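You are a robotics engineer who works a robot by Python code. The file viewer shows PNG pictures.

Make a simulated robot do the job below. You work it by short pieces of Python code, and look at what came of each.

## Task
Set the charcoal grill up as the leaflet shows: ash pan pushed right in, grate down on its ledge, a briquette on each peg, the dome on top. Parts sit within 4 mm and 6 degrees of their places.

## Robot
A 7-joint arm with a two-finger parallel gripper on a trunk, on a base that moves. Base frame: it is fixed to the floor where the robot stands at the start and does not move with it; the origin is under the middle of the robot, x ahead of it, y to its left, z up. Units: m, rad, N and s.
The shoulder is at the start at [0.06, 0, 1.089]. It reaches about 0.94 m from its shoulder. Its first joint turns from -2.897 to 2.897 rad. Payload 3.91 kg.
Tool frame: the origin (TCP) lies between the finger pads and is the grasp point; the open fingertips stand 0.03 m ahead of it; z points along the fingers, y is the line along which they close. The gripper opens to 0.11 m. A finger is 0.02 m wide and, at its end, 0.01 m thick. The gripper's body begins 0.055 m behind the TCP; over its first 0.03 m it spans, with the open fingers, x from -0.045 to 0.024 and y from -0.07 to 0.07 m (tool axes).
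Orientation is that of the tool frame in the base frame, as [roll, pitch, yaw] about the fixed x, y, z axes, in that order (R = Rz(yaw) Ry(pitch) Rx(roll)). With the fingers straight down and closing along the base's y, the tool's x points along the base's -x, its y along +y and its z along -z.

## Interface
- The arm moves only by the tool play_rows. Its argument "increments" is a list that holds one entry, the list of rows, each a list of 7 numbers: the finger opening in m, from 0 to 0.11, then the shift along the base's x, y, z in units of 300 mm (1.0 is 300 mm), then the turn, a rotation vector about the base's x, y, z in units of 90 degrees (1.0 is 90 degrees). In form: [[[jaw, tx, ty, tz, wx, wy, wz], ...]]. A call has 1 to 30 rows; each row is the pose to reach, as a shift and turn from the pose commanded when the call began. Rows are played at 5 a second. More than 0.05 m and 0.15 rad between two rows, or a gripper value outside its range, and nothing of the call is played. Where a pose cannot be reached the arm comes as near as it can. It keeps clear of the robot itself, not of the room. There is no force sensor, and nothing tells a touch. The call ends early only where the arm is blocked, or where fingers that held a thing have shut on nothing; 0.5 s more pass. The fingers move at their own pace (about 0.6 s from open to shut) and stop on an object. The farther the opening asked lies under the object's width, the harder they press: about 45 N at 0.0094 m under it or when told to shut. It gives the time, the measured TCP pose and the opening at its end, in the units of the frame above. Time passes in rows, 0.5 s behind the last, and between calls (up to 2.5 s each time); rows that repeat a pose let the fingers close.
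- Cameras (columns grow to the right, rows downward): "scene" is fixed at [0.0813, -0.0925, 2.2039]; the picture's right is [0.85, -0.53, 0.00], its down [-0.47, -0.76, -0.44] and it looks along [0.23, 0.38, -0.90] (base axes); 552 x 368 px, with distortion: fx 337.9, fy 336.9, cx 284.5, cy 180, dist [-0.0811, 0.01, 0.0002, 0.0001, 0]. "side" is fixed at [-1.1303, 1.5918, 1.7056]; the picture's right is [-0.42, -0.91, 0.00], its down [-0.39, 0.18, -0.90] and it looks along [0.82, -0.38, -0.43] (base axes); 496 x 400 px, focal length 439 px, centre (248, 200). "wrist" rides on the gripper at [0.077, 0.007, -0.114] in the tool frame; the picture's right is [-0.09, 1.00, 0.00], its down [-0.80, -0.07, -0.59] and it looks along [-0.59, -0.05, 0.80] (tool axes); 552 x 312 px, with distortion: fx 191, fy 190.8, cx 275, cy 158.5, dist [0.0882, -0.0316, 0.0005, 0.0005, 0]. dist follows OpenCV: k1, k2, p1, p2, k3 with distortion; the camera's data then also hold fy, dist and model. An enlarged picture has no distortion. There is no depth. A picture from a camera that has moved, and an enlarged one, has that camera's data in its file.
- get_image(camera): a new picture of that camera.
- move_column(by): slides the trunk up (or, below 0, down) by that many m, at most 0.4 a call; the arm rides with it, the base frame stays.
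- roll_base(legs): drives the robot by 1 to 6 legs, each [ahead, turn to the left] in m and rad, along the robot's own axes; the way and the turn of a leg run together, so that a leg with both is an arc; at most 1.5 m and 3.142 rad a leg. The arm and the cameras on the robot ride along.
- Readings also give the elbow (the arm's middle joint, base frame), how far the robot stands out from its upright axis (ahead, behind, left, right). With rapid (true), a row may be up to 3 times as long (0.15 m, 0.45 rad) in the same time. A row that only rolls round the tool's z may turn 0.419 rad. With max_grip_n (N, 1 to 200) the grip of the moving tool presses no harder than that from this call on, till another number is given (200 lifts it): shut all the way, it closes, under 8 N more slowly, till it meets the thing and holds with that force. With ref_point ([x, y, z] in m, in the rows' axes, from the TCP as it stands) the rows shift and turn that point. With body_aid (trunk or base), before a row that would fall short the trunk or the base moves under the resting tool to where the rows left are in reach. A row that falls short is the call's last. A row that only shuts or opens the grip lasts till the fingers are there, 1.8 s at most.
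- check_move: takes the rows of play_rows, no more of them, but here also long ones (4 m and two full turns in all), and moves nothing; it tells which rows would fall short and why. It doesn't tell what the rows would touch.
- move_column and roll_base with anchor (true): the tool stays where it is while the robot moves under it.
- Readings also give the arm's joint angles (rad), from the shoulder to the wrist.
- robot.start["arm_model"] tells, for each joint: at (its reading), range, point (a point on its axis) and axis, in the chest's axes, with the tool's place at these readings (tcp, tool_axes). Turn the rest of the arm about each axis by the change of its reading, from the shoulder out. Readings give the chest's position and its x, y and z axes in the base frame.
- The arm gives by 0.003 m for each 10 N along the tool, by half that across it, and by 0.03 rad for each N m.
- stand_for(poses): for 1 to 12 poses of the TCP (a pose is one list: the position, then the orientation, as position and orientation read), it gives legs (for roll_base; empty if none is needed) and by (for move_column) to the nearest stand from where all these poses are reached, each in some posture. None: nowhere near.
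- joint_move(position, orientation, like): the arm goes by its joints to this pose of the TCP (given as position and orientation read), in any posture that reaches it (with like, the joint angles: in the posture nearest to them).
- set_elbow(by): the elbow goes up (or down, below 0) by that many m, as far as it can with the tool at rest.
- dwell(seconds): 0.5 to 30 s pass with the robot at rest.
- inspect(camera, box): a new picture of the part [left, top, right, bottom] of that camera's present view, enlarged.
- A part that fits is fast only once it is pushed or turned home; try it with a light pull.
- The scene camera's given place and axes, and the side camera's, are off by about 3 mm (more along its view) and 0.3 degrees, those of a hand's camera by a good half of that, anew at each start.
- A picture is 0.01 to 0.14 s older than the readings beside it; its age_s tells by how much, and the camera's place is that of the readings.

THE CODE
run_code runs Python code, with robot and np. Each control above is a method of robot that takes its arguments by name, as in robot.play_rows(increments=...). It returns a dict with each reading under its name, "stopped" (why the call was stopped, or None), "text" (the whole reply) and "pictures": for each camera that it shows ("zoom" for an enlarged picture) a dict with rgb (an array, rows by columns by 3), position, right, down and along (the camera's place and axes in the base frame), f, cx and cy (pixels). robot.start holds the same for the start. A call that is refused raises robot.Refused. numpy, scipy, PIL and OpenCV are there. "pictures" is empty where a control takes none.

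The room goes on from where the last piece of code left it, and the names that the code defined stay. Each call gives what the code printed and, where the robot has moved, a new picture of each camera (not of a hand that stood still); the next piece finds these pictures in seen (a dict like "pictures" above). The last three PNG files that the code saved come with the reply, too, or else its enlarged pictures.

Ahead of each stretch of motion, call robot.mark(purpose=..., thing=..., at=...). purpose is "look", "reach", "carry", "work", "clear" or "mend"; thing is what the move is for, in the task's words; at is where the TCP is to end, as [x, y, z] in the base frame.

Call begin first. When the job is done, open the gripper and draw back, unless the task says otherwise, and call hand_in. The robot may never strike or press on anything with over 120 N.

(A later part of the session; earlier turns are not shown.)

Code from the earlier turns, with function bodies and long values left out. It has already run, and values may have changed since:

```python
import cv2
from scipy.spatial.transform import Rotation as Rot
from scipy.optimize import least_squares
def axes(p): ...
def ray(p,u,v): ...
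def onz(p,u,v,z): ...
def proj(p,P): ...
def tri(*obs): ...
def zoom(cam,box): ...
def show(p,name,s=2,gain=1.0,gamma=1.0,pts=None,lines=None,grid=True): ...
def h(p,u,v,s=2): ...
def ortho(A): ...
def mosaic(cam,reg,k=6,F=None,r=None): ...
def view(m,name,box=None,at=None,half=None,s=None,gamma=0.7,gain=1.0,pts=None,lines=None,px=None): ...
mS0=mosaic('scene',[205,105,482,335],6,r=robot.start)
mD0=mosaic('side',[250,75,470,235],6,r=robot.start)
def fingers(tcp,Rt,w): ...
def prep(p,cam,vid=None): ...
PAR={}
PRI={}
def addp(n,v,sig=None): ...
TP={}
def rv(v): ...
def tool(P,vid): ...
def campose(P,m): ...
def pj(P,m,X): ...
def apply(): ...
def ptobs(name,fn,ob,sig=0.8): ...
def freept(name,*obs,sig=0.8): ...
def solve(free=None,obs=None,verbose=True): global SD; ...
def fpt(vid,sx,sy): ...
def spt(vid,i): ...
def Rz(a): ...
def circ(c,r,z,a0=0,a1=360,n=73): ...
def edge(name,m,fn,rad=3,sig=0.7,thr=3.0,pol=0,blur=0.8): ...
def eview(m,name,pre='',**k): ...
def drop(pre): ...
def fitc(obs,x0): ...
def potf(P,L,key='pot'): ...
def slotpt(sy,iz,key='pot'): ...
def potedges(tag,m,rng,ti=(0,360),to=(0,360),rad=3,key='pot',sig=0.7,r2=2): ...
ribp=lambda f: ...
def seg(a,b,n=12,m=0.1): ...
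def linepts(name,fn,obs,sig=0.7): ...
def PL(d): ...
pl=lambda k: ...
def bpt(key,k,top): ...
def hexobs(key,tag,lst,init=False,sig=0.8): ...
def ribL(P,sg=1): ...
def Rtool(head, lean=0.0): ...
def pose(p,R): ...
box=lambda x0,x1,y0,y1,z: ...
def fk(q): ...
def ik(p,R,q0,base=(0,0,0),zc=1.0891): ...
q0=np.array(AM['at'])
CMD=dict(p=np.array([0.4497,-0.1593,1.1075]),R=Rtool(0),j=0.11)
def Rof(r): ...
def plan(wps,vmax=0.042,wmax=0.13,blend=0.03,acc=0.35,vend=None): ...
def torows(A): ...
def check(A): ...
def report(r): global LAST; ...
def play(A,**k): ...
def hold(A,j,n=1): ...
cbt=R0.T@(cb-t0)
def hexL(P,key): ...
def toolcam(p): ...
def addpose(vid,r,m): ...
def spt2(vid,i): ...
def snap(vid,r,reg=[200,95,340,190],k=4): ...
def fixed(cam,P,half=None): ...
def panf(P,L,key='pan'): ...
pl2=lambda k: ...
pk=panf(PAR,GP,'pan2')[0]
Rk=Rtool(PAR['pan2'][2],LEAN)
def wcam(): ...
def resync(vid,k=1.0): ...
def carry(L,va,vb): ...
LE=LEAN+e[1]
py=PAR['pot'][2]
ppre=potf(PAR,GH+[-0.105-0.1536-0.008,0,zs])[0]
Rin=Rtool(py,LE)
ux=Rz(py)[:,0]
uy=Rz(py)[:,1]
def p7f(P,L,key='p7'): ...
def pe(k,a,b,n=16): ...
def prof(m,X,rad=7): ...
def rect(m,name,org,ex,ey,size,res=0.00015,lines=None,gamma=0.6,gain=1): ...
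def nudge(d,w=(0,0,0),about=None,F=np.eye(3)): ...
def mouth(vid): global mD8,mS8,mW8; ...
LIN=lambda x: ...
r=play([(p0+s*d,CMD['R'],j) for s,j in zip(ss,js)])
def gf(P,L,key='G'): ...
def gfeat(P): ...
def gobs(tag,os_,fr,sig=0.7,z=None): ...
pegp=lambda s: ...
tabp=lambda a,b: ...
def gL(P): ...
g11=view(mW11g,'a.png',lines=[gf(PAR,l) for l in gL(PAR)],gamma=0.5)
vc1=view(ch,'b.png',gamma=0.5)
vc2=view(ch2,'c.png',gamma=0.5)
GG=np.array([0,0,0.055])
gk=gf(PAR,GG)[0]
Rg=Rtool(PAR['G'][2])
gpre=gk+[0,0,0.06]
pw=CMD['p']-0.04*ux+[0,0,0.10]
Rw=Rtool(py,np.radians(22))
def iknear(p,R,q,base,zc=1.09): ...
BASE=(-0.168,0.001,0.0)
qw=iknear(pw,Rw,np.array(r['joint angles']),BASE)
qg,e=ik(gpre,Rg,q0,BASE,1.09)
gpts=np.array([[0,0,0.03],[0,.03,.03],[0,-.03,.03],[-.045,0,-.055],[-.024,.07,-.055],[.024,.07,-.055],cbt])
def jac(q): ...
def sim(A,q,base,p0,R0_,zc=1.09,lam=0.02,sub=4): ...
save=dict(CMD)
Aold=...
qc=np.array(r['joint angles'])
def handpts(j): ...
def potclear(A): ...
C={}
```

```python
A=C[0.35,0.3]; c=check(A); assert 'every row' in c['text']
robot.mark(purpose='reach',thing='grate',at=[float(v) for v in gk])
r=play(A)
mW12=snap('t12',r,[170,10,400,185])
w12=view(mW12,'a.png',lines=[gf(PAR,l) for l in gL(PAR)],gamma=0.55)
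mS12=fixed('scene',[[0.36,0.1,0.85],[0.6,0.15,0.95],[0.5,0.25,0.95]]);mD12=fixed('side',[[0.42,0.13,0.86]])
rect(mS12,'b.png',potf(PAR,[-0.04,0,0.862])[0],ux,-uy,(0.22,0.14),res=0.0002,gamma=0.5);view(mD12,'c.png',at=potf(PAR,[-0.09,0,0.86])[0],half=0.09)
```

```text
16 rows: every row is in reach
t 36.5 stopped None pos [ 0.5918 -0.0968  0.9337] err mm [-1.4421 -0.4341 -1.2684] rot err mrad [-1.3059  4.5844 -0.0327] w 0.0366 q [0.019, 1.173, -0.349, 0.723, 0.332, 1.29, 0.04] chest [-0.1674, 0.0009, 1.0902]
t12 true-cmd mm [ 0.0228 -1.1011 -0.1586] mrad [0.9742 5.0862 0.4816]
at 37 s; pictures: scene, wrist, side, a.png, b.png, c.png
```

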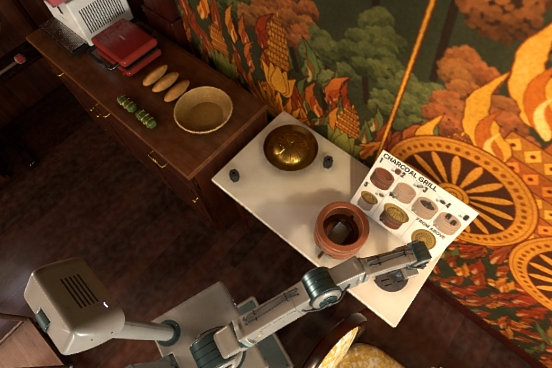

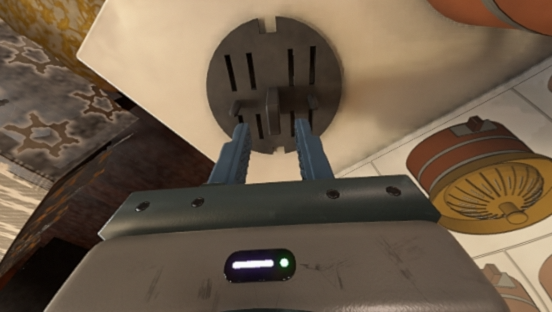

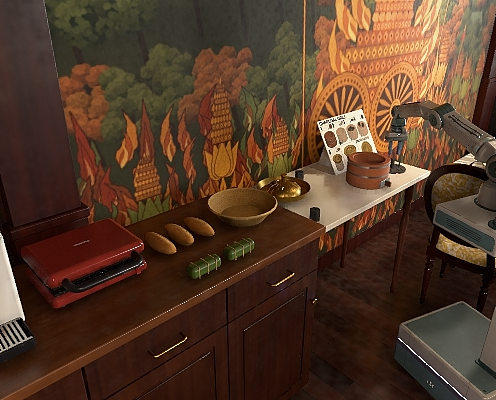

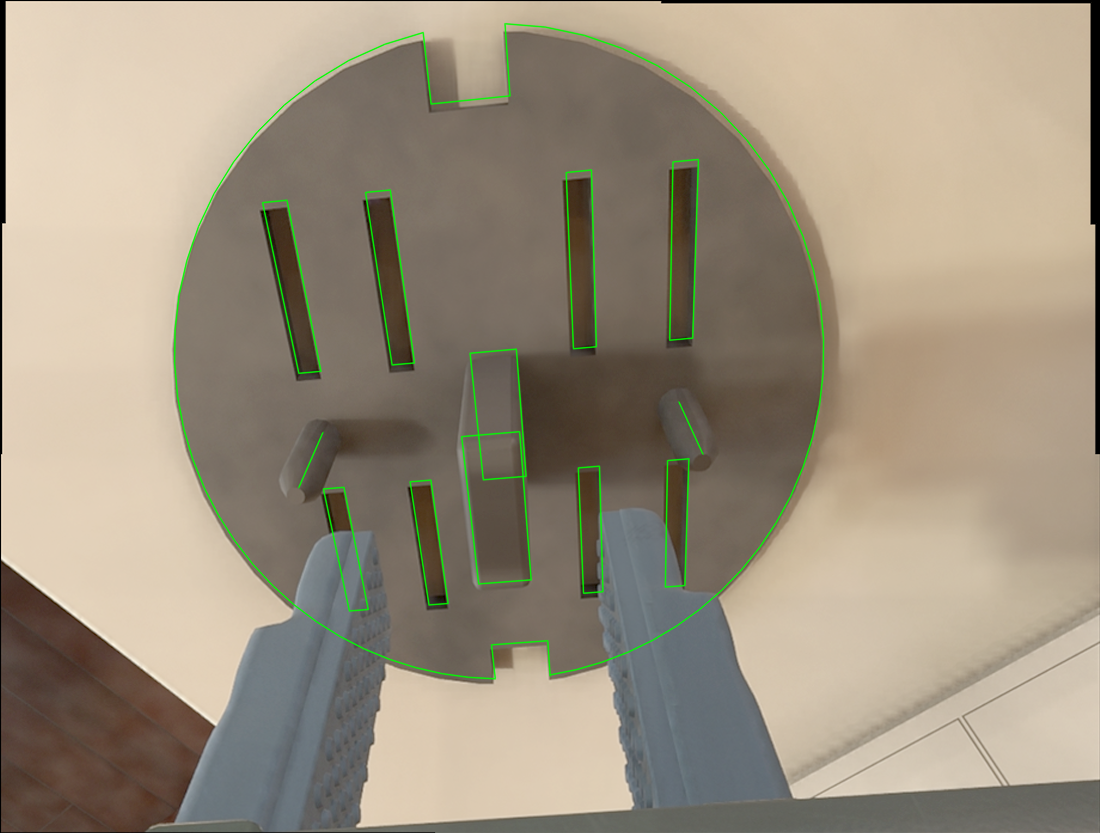

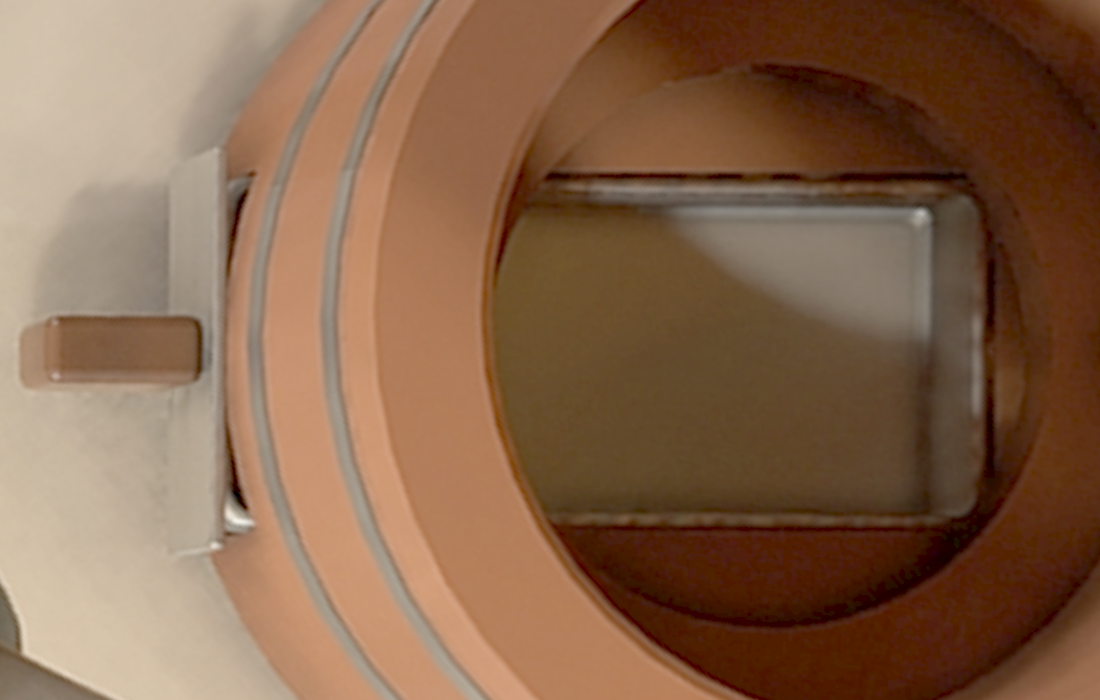

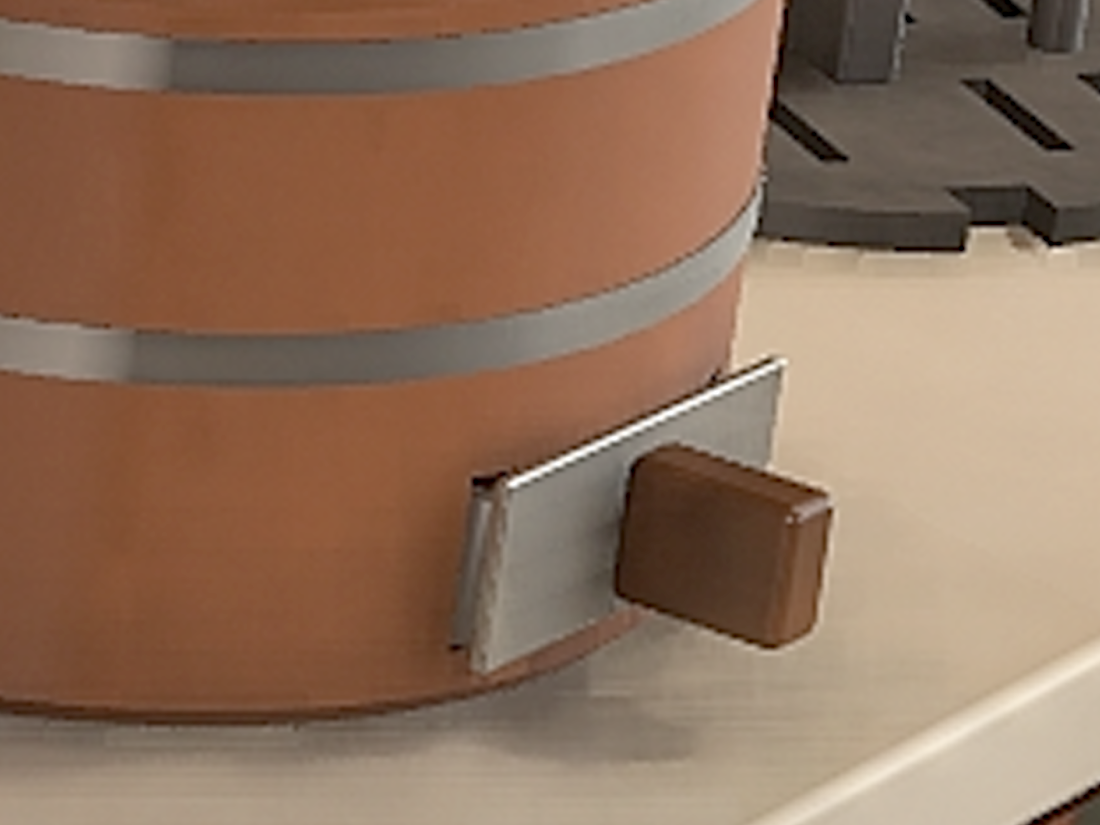

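```python
gobs('G12_',[w12(*q) for q in[(422,41),(429,112),(508,103),(504,32),(260,210),(286,208),(296,380),(320,378),(363,199),(390,197),(389,372),(414,370),(563,180),(591,178),(571,355),(596,353),(669,169),(696,167),(667,347),(692,345),(427,609),(448,608),(581,598),(492,684),(549,680)]],gf,0.9)
ptobs('Gp6',pegp(-1),w12(296,496),1);ptobs('Gp7',pegp(1),w12(702,462),1);ptobs('Gp8',pegp(-1),g11(290,420),1)
gobs('G11_',[g11(*q) for q in[(240,163),(412,180),(701,210),(838,224),(489,141),(506,164),(607,155),(875,276),(753,265)]],gf,1.2)
solve()
for n in('scene','side','wrist','t0','t11','t12','zt','pot','c_led','G','gd'): print(n,PAR[n],SD[n])
t,R=tool(PAR,'t12'); print('fit-cmd',(t-CMD['p'])*1000,Rot.from_matrix(R@CMD['R'].T).as_rotvec()*1000)
CMD['p']=CMD['p']+0.6*(t-CMD['p']); CMD['R']=rv([0,0.004,0])@CMD['R']
gk=gf(PAR,GG)[0]; Rg=Rtool(PAR['G'][2])
A=plan([(gk,Rg,0.028)],vmax=0.02,acc=0.15);A=hold(A,0.028);A=hold(A,0.0)
r=play(A)
mW13=snap('t13',r,[150,0,400,185])
w13=view(mW13,'a.png',lines=[gf(PAR,l) for l in gL(PAR)],gamma=0.55)
```

```text
rms 0.45 {'panShTL': 2.4, 'panWhEL': 1.5, 'B1w3c': 1.8, 'pan2DbotE': 2.6, 'pan2WbotL': 1.5, 'pan2WtopL': 2.3, 'GS1': 1.6}
scene [ 0.0011 -0.0022 -0.0066  0.0039  0.0039  0.0005] [0.0016 0.0015 0.0012 0.001  0.0011 0.0008]
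side [-0.0004  0.0004 -0.0032 -0.     -0.0003  0.0007] [0.002  0.0017 0.0027 0.0008 0.0009 0.0008]
wrist [ 0.0015 -0.0012  0.0001  0.0011  0.0008  0.    ] [0.0001 0.0003 0.0003 0.0011 0.0009 0.0008]
t0 [ 0.0008 -0.0007  0.0005  0.0003  0.0003  0.0004] [0.0004 0.0004 0.0004 0.001  0.0011 0.0009]
t11 [-0.     -0.      0.0001 -0.0002 -0.0002 -0.0001] [0.0003 0.0003 0.0003 0.0008 0.0008 0.0007]
t12 [-0.0002  0.0002 -0.0003  0.0002  0.0001  0.    ] [0.0003 0.0003 0.0003 0.0008 0.0008 0.0007]
zt [0.8201] [0.0006]
pot [0.5076 0.1469 0.2895] [0.0003 0.0003 0.0019]
c_led [0.078  0.058  0.8745] [0.0003 0.01   0.0008]
G [ 0.5943 -0.097  -0.2974] [0.0003 0.0003 0.0011]
gd [0.0764 0.0073 0.008  0.0644 0.0154 0.0054 0.0608 0.043  0.0411] [0.0002 0.0005 0.0001 0.0002 0.0003 0.0002 0.0006 0.0002 0.0006]
fit-cmd [-0.1513 -0.9376 -0.4108] [1.1679 5.1882 0.5093]
t 38.7 stopped None pos [ 0.5939 -0.0973  0.8744] err mm [-0.3756 -0.28   -0.6871] rot err mrad [-1.446  -2.6945 -0.2093] w 0.0118 q [0.021, 1.248, -0.332, 0.742, 0.337, 1.187, 0.035] chest [-0.1676, 0.001, 1.0902]
t13 true-cmd mm [-1.8126 -0.0471 -0.7932] mrad [-0.7302 -1.0379  0.2348]
at 39 s; pictures: scene, wrist, side, a.png
```

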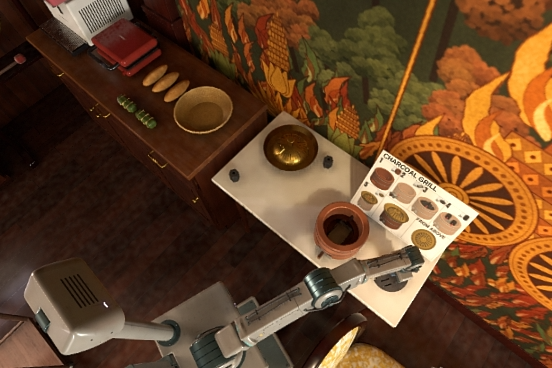

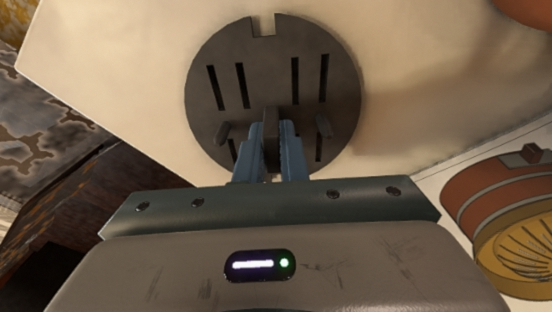

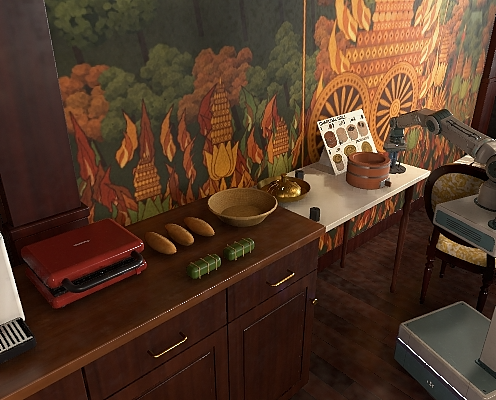

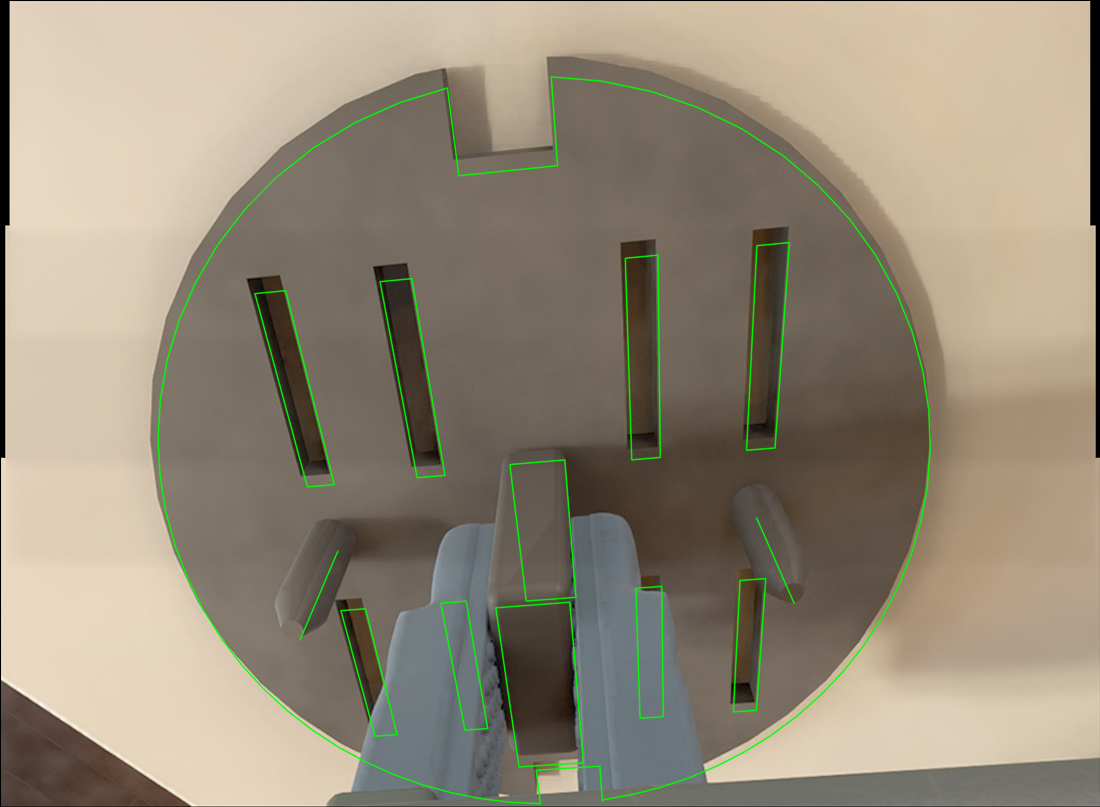

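```python
def addpose(vid,r,m):
    a,b=toolcam(m); TP[vid]=(a,b,r['gripper_width'],r); setprior(vid,True)
def setprior(vid,new=False):
    a,b,_,r=TP[vid]; mu=0.5*np.r_[np.array(r['position'])-a,Rot.from_matrix(Rof(r)@b.T).as_rotvec()]
    if new: PAR[vid]=mu.copy()
    PRI[vid]=(mu,np.array([.0006]*3+[.0013]*3))
for k in TP: setprior(k)
solve()
addp('GH',[0,0,-0.055,0,0,0],[.003,.001,.002,.004,.006,.004])
D0=np.diag([-1.,1,-1])
def inhand(vid,key):
    def f(P,L):
        t,R=tool(P,vid); return (np.atleast_2d(L)@rv(P[key][3:]).T+P[key][:3])@(R@D0).T+t
    return f
def corner(o,win=4):
    m,u,v=o; g=cv2.GaussianBlur(cv2.cvtColor(m['rgb'],cv2.COLOR_RGB2GRAY).astype(np.float32),(0,0),0.8)
    c=cv2.cornerSubPix(g,np.float32([[[u,v]]]),(win,win),(-1,-1),(3,30,0.01))[0,0]; return (m,*c) if np.hypot(c[0]-u,c[1]-v)<2 else o
PAR['GH'][0]=-0.001
G13=[(446,68),(456,160),(554,150),(547,57),(246,278),(279,275),(301,475),(330,473),(373,266),(407,263),(411,467),(441,464),(620,242),(655,239),(628,448),(657,446),(753,230),(789,226),(744,438),(774,436),(731,703),(754,702),(361,598)]
gobs('GH13_',[w13(*q) for q in G13],inhand('t13','GH'),0.9)
for s,q in((-1,(292,630)),(1,(794,592))): ptobs(f'GH13p{s}',lambda P,s=s:inhand('t13','GH')(P,[0,s*P['gd'][7],P['gd'][8]]),w13(*q),1.0)
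solve()
for n in('scene','side','wrist','zt','pot','c_led','G','gd','GH'): print(n,PAR[n],SD[n])
def toolfor(key,pos,yaw):
    Rq=Rz(yaw)@rv(PAR[key][3:]).T; return np.array(pos)-Rq@PAR[key][:3],Rq@D0
py=PAR['pot'][2];Rp=Rz(py);ux,uy=Rp[:,0],Rp[:,1];pc=np.r_[PAR['pot'][:2],0]
gin,Rgi=toolfor('GH',pc+[0,0,PAR['c_led'][2]],py); ghov=gin+[0,0,0.9494+0.007-PAR['c_led'][2]]
A=plan([(CMD['p']+[-0.005,0,0.06],None,None),([0.565,-0.05,1.04],Rtool(-0.15),None),(ghov+[0,0,0.03],Rgi,None),(ghov,Rgi,None,0.014)],vmax=0.033,acc=0.18,blend=0.035)
print(np.round([np.hypot(max(np.linalg.norm(p[:2]-pc[:2])-0.183,0),max(p[2]-0.055-0.9494,0)) for p,R,j in A],3))
c=check(A); assert 'every row' in c['text']
robot.mark(purpose='carry',thing='grate',at=[float(v) for v in gin])
r=play(A)
mW14=snap('t14',r,[130,0,420,185])
mS14=fixed('scene',circ(pc,0.11,0.95));mD14=fixed('side',circ(pc,0.11,0.96))
def potL(P): return [circ(P['pot'],*P['c_ti']),circ(P['pot'],P['c_to'][0],P['c_ti'][1])]
L14=[inhand('t14','GH')(PAR,l) for l in gL(PAR)]+potL(PAR)
w14=view(mW14,'a.png',lines=L14+ribL(PAR,-1),gamma=0.55);s14=view(mS14,'b.png',lines=L14,at=pc+[0,0,.95],half=0.15);d14=view(mD14,'c.png',lines=L14,at=pc+[0,0,.96],half=0.12)
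```

```text
rms 0.45 {'panShTL': 2.3, 'panWhEL': 1.5, 'B1w3c': 1.8, 'pan2DbotE': 2.5, 'pan2WbotL': 1.5, 'pan2WtopL': 2.2, 'GS1': 1.6}
rms 0.47 {'panShTL': 2.3, 'panWhEL': 1.5, 'B1w3c': 1.8, 'pan2DbotE': 2.6, 'pan2WbotL': 1.5, 'pan2WtopL': 2.2, 'GS1': 1.5, 'GH13_0': 2.7, 'GH13_1': 1.4}
scene [ 0.0017 -0.0014 -0.0054  0.0043  0.0032  0.0011] [0.0015 0.0015 0.0012 0.001  0.0011 0.0008]
side [-0.0005  0.0002 -0.0014 -0.     -0.      0.0013] [0.0019 0.0017 0.0026 0.0008 0.0009 0.0008]
wrist [ 0.0015 -0.0012  0.0003  0.0018  0.0009  0.0003] [0.0001 0.0003 0.0004 0.001  0.0009 0.0008]
zt [0.8203] [0.0005]
pot [0.507  0.1472 0.2887] [0.0004 0.0004 0.0019]
c_led [0.0778 0.058  0.8747] [0.0003 0.01   0.0008]
G [ 0.5934 -0.0964 -0.2976] [0.0004 0.0004 0.0012]
gd [0.0762 0.0071 0.0079 0.064  0.0154 0.0054 0.0606 0.043  0.0409] [0.0001 0.0005 0.0001 0.0001 0.0003 0.0002 0.0006 0.0001 0.0006]
GH [-0.0009  0.0002 -0.0537 -0.0015  0.0036 -0.0017] [0.0002 0.0001 0.0006 0.0025 0.0032 0.0013]
[0.076 0.076 0.076 0.074 0.064 0.05  0.037 0.037 0.036 0.036 0.036 0.036
 0.036 0.036 0.031 0.019 0.009 0.006]
18 rows: every row is in reach
t 42.7 stopped None pos [0.5077 0.147  1.0095] err mm [-0.005  -0.1583 -0.6478] rot err mrad [-3.5422 -2.5445 -1.8818] w 0.0118 q [-0.372, 0.81, -0.244, 1.206, 0.192, 1.141, -0.169] chest [-0.1672, 0.0012, 1.0901]
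t14 true-cmd mm [-0.2579  1.0536  0.2097] mrad [-2.9552 -0.5306 -0.0504]
at 43 s; pictures: scene, wrist, side, a.png, b.png, c.png
```

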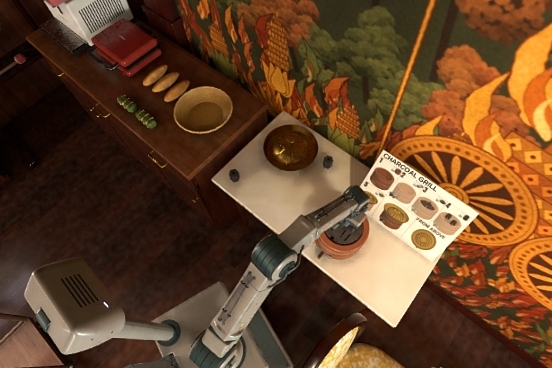

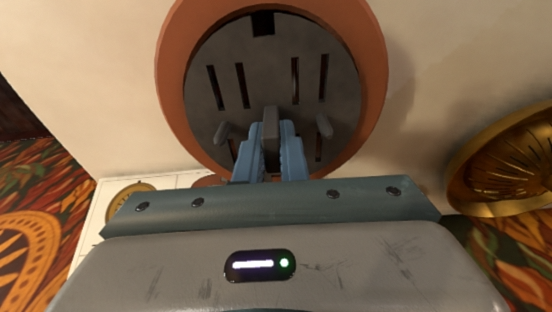

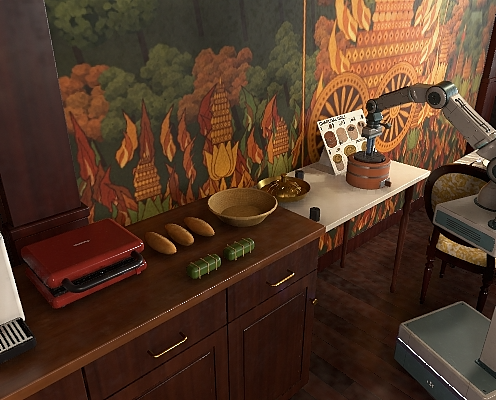

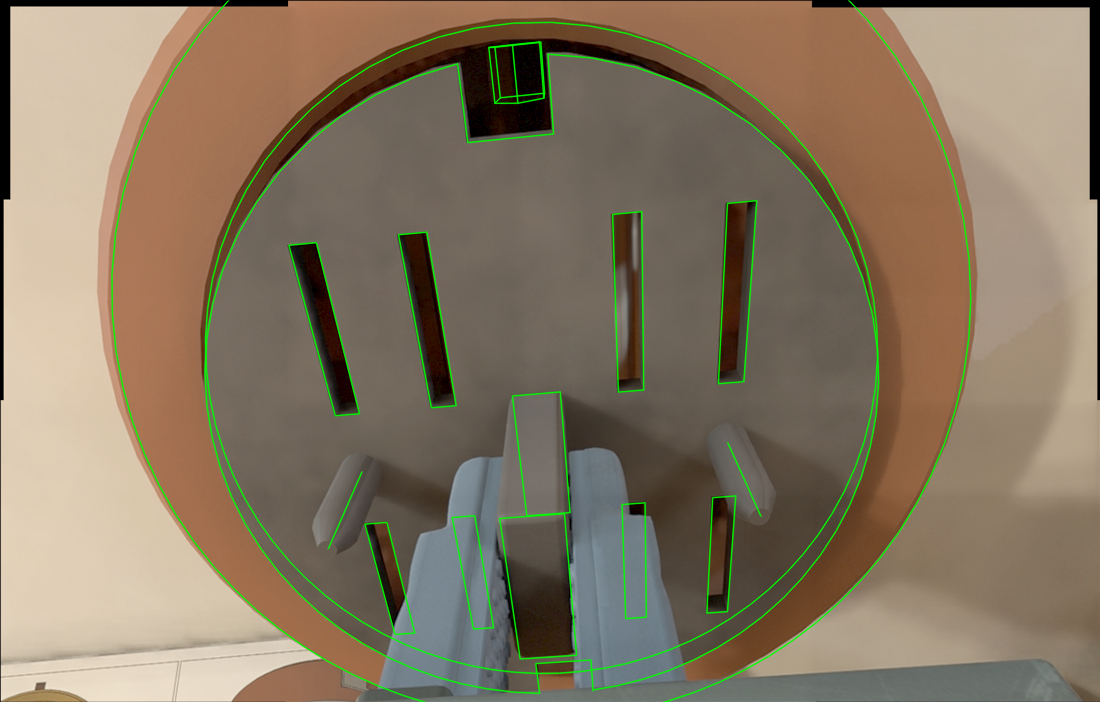

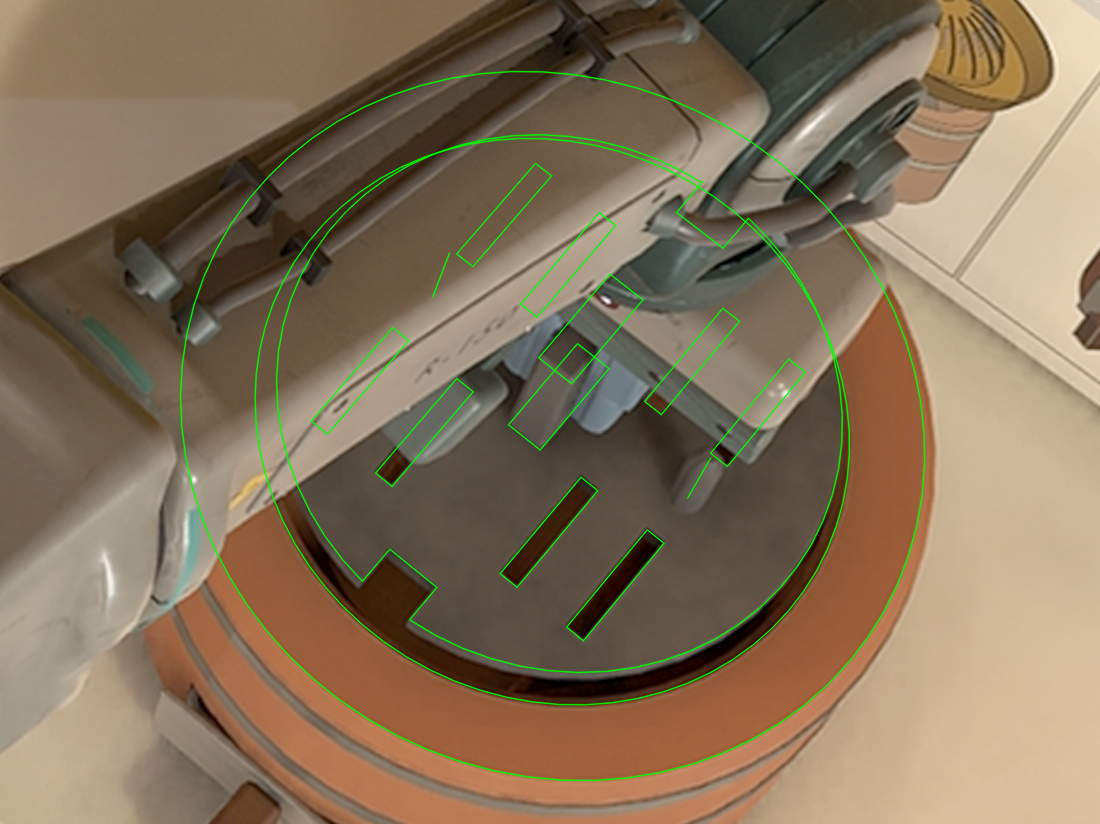

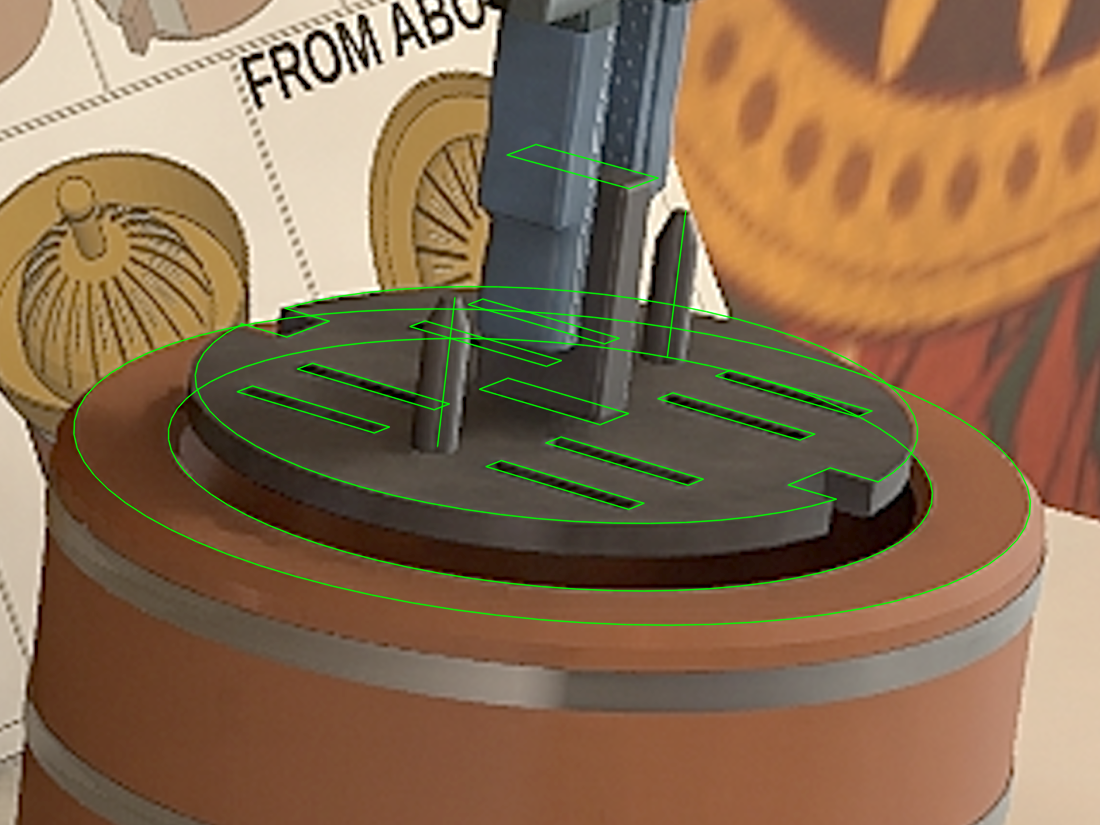

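```python
def rimW(tag,m,tis,tos,rad=6):
    for i,a in enumerate(tis): edge(f'pot{tag}ti{i}',m,lambda P,a=a:circ(P['pot'],*P['c_ti'],*a,30),rad=rad,sig=1.0,thr=1.2,blur=1.0)
    for i,a in enumerate(tos): edge(f'pot{tag}to{i}',m,lambda P,a=a:circ(P['pot'],P['c_to'][0],P['c_ti'][1],*a,30),rad=rad,sig=1.0,thr=1.2,blur=1.0)
for rad in(6,3):
    rimW('W14',mW14,[(150,250)],[(60,150),(245,340)],rad)
    edge('GH14S',mS14,lambda P:inhand('t14','GH')(P,circ([0,0],P['gd'][0],P['gd'][1],290,310,8)),rad=2)
    solve()
def gpose(vid,key='GH',tgt=None):
    t,R=tool(PAR,vid); o=inhand(vid,key)(PAR,[0,0,0])[0]; e=Rot.from_matrix(R@D0@rv(PAR[key][3:])@Rz(PAR['pot'][2]).T).as_rotvec()
    d=o-(np.r_[PAR['pot'][:2],PAR['c_led'][2]] if tgt is None else tgt); print(vid,key,'offset mm',d*1000,'mrad',e*1000); return d,e
d,e=gpose('t14'); print(PAR['pot'],PAR['t14'],PAR['c_led'],PAR['GH'])
zz=prep(zoom('wrist',[218,0,310,52]),'wrist','t14');apply()
view(zz,'a.png',gain=6,gamma=0.8,pts=np.vstack(ribL(PAR,-1)))
```

```text
rms 0.48 {'panShTL': 2.3, 'panWhEL': 1.5, 'B1w3c': 1.8, 'pan2DbotE': 2.6, 'pan2WbotL': 1.5, 'pan2WtopL': 2.2, 'GS1': 1.5, 'GH13_0': 2.7, 'GH13_1': 1.4, 'potW14to0': 1.5}
rms 0.48 {'panShTL': 2.3, 'panWhEL': 1.5, 'B1w3c': 1.8, 'pan2DbotE': 2.6, 'pan2WbotL': 1.5, 'pan2WtopL': 2.2, 'GS1': 1.5, 'GH13_0': 2.7, 'GH13_1': 1.4}
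t14 GH offset mm [ 0.4038  1.0618 81.0754] mrad [-3.962  -2.126  -0.9627]
[0.5069 0.1469 0.2885] [ 0.0004 -0.0001 -0.0007 -0.0006 -0.0009 -0.0009] [0.0779 0.058  0.8749] [-0.0008  0.0001 -0.0536 -0.0021  0.003  -0.002 ]
at 43 s; pictures: a.png
```

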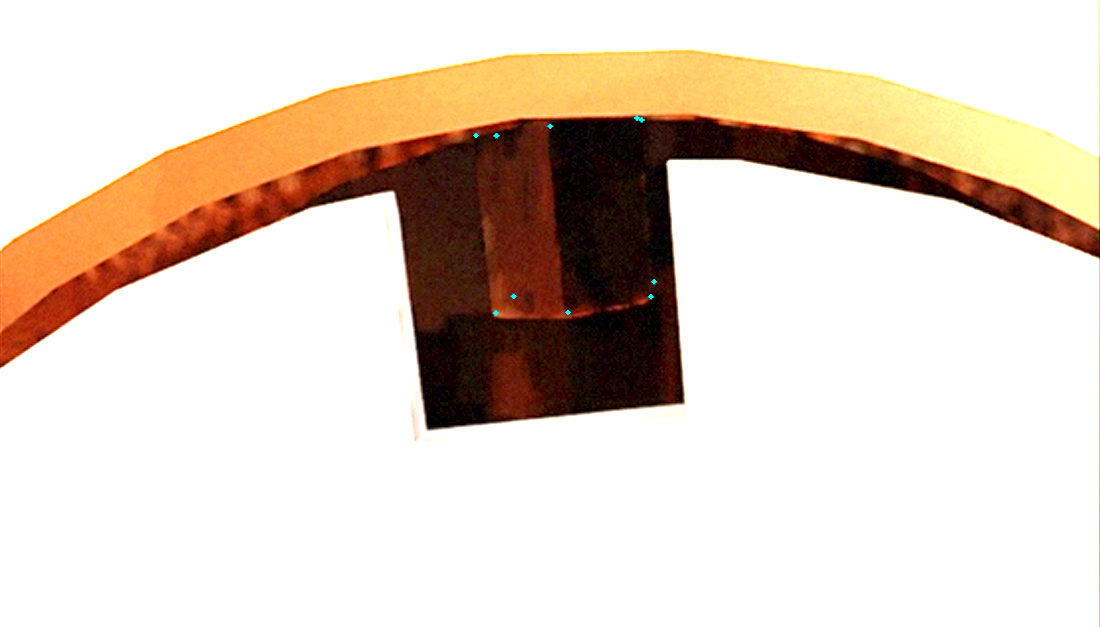

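```python
o=inhand('t14','GH')(PAR,[0,0,0])[0]
p1,R1_=nudge([-d[0],-d[1],-0.005],-0.8*e,o);p2,_=nudge([-d[0],-d[1],-d[2]+0.008],-0.8*e,o);p3,_=nudge([-d[0],-d[1],-d[2]-0.002],-0.8*e,o)
A=plan([(p1,R1_,None),(p2,None,None),(p3,None,None,0.005)],vmax=0.011,acc=0.08,blend=0)
r=play(A)
mW15=snap('t15',r,[70,0,470,185])
mS15=fixed('scene',circ(pc,0.11,0.95));mD15=fixed('side',circ(pc,0.11,0.96))
gpose('t15')
L15=[inhand('t15','GH')(PAR,l) for l in gL(PAR)]+potL(PAR)
w15=view(mW15,'a.png',lines=L15+ribL(PAR,-1),gamma=0.5);s15=view(mS15,'b.png',lines=L15,at=pc+[0,0,.92],half=0.15,gamma=0.5);d15=view(mD15,'c.png',lines=L15[1:2]+potL(PAR),at=pc+[0,0,.96],half=0.12)
```

```text
t 45.1 stopped None pos [0.5084 0.1468 0.9302] err mm [1.006  0.8747 3.1313] rot err mrad [-6.7124 -4.2437 -2.653 ] w 0.0118 q [-0.372, 0.909, -0.244, 1.264, 0.23, 0.99, -0.197] chest [-0.1676, 0.001, 1.0904]
t15 true-cmd mm [ 0.577  -0.5942  2.5071] mrad [-6.2008 -2.4911 -0.4523]
t15 GH offset mm [ 0.7528 -1.0131  1.3041] mrad [-3.6835 -2.3379 -0.7711]
at 45 s; pictures: scene, wrist, side, a.png, b.png, c.png
```

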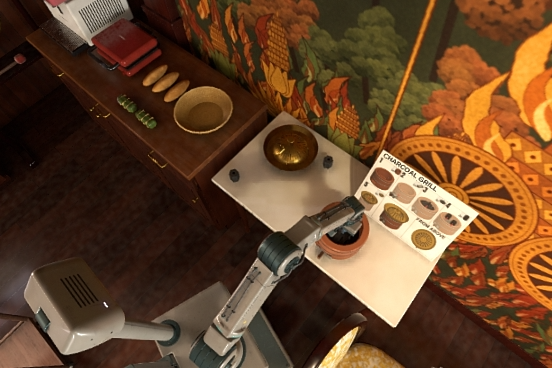

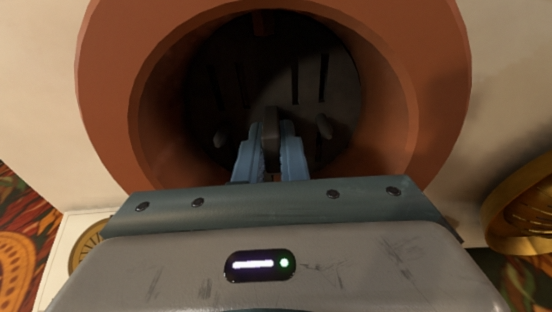

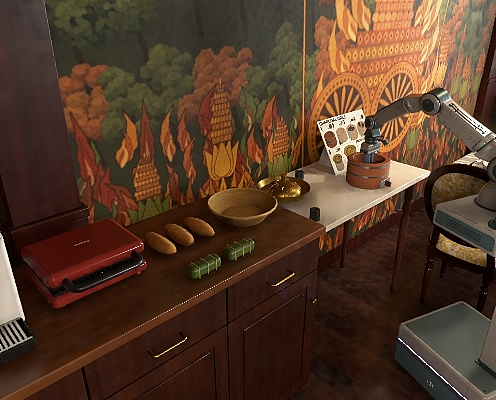

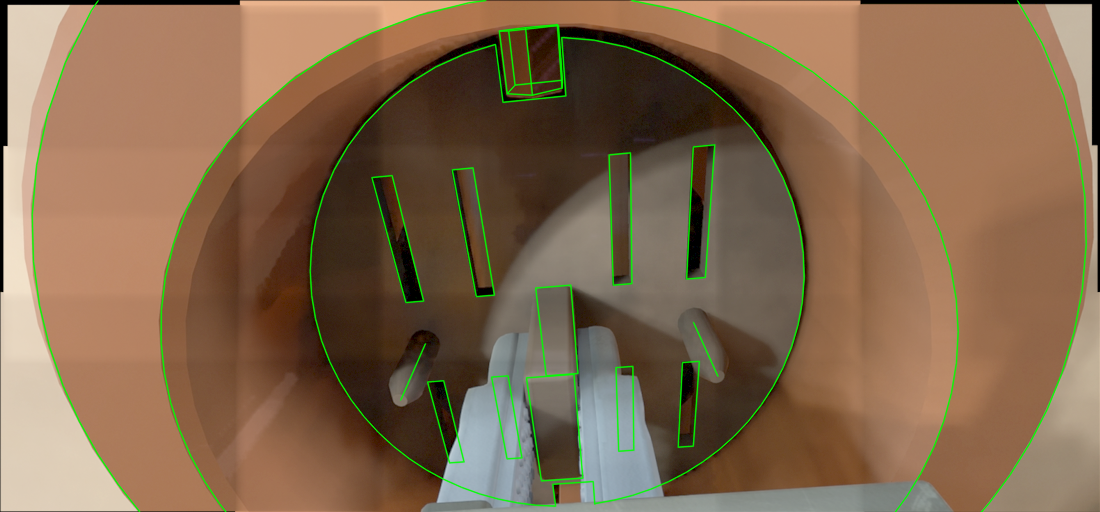

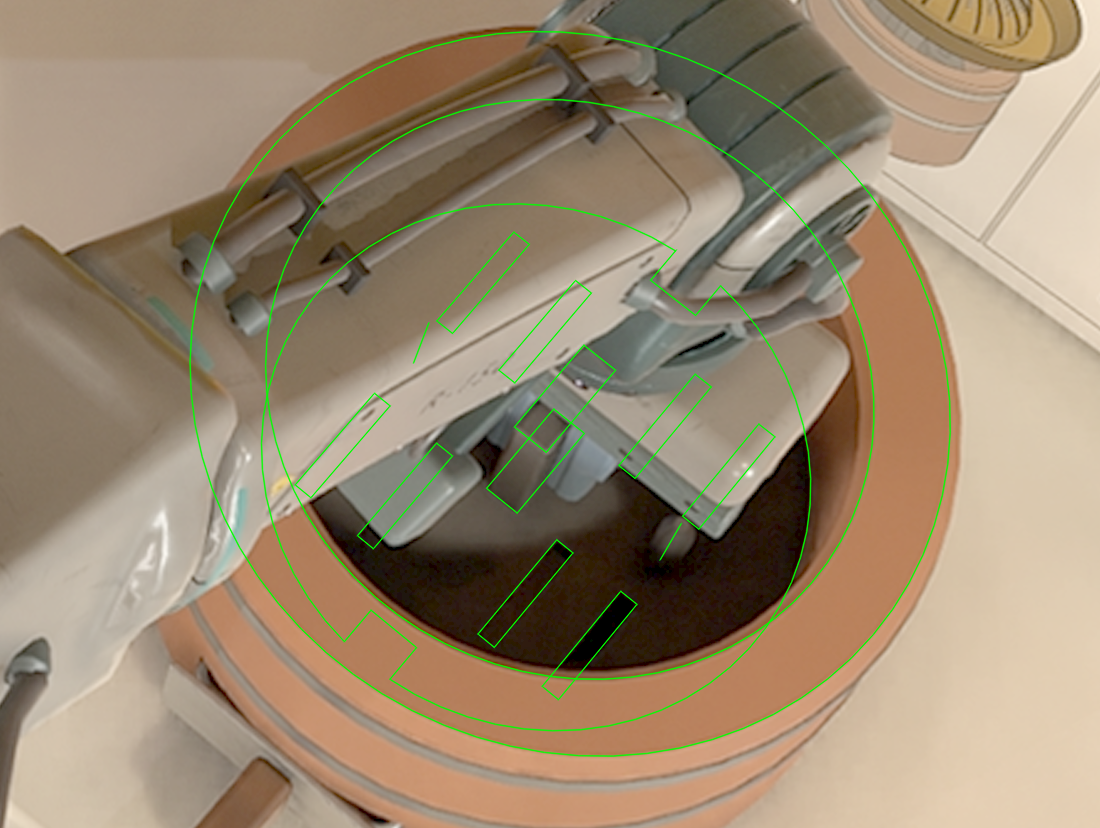

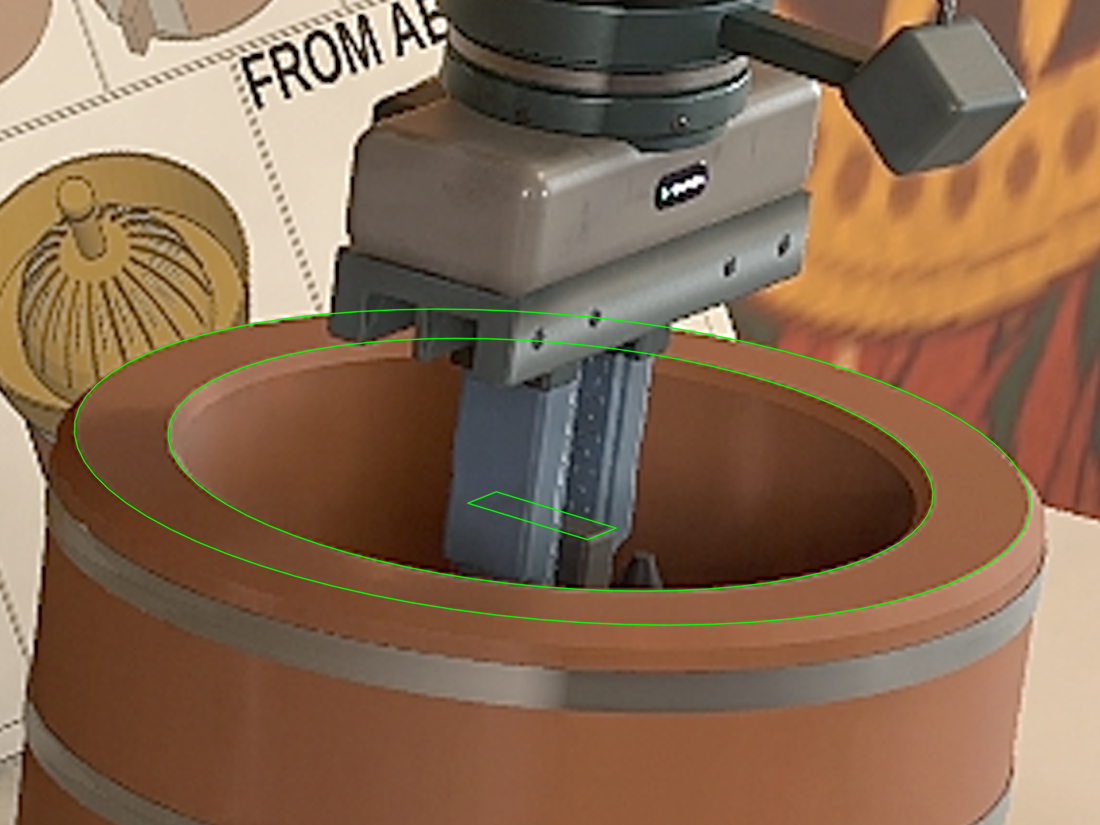

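```python
for rad in(5,3):
    rimW('W15',mW15,[(60,150),(215,310)],[(70,130),(235,300)],rad); solve(verbose=False)
gpose('t15')
a,b,c=PAR['l_tl'],PAR['l_tr'],PAR['l_bl']; ex=(b-a)/np.linalg.norm(b-a); ey=(c-a)/np.linalg.norm(c-a); print(np.linalg.norm(b-a),np.linalg.norm(c-a),ex@ey)
rect(mS0,'a.png',(b+c)/2,ex,ey,(0.42,0.30),res=0.00036,gamma=0.8)
lf=rect(mS0,'b.png',a+0.36*ex+0.115*ey,ex,ey,(0.10,0.10),res=0.0001,gamma=0.55)
rect(mD0,'c.png',a+0.36*ex+0.115*ey,ex,ey,(0.10,0.10),res=0.0001,gamma=0.55)
```

```text
t15 GH offset mm [ 0.624  -0.8391  1.1673] mrad [-2.7669 -2.3534 -0.7278]
0.4194278269019246 0.30056002329387993 0.0008419650675862117
at 45 s; pictures: a.png, b.png, c.png
```

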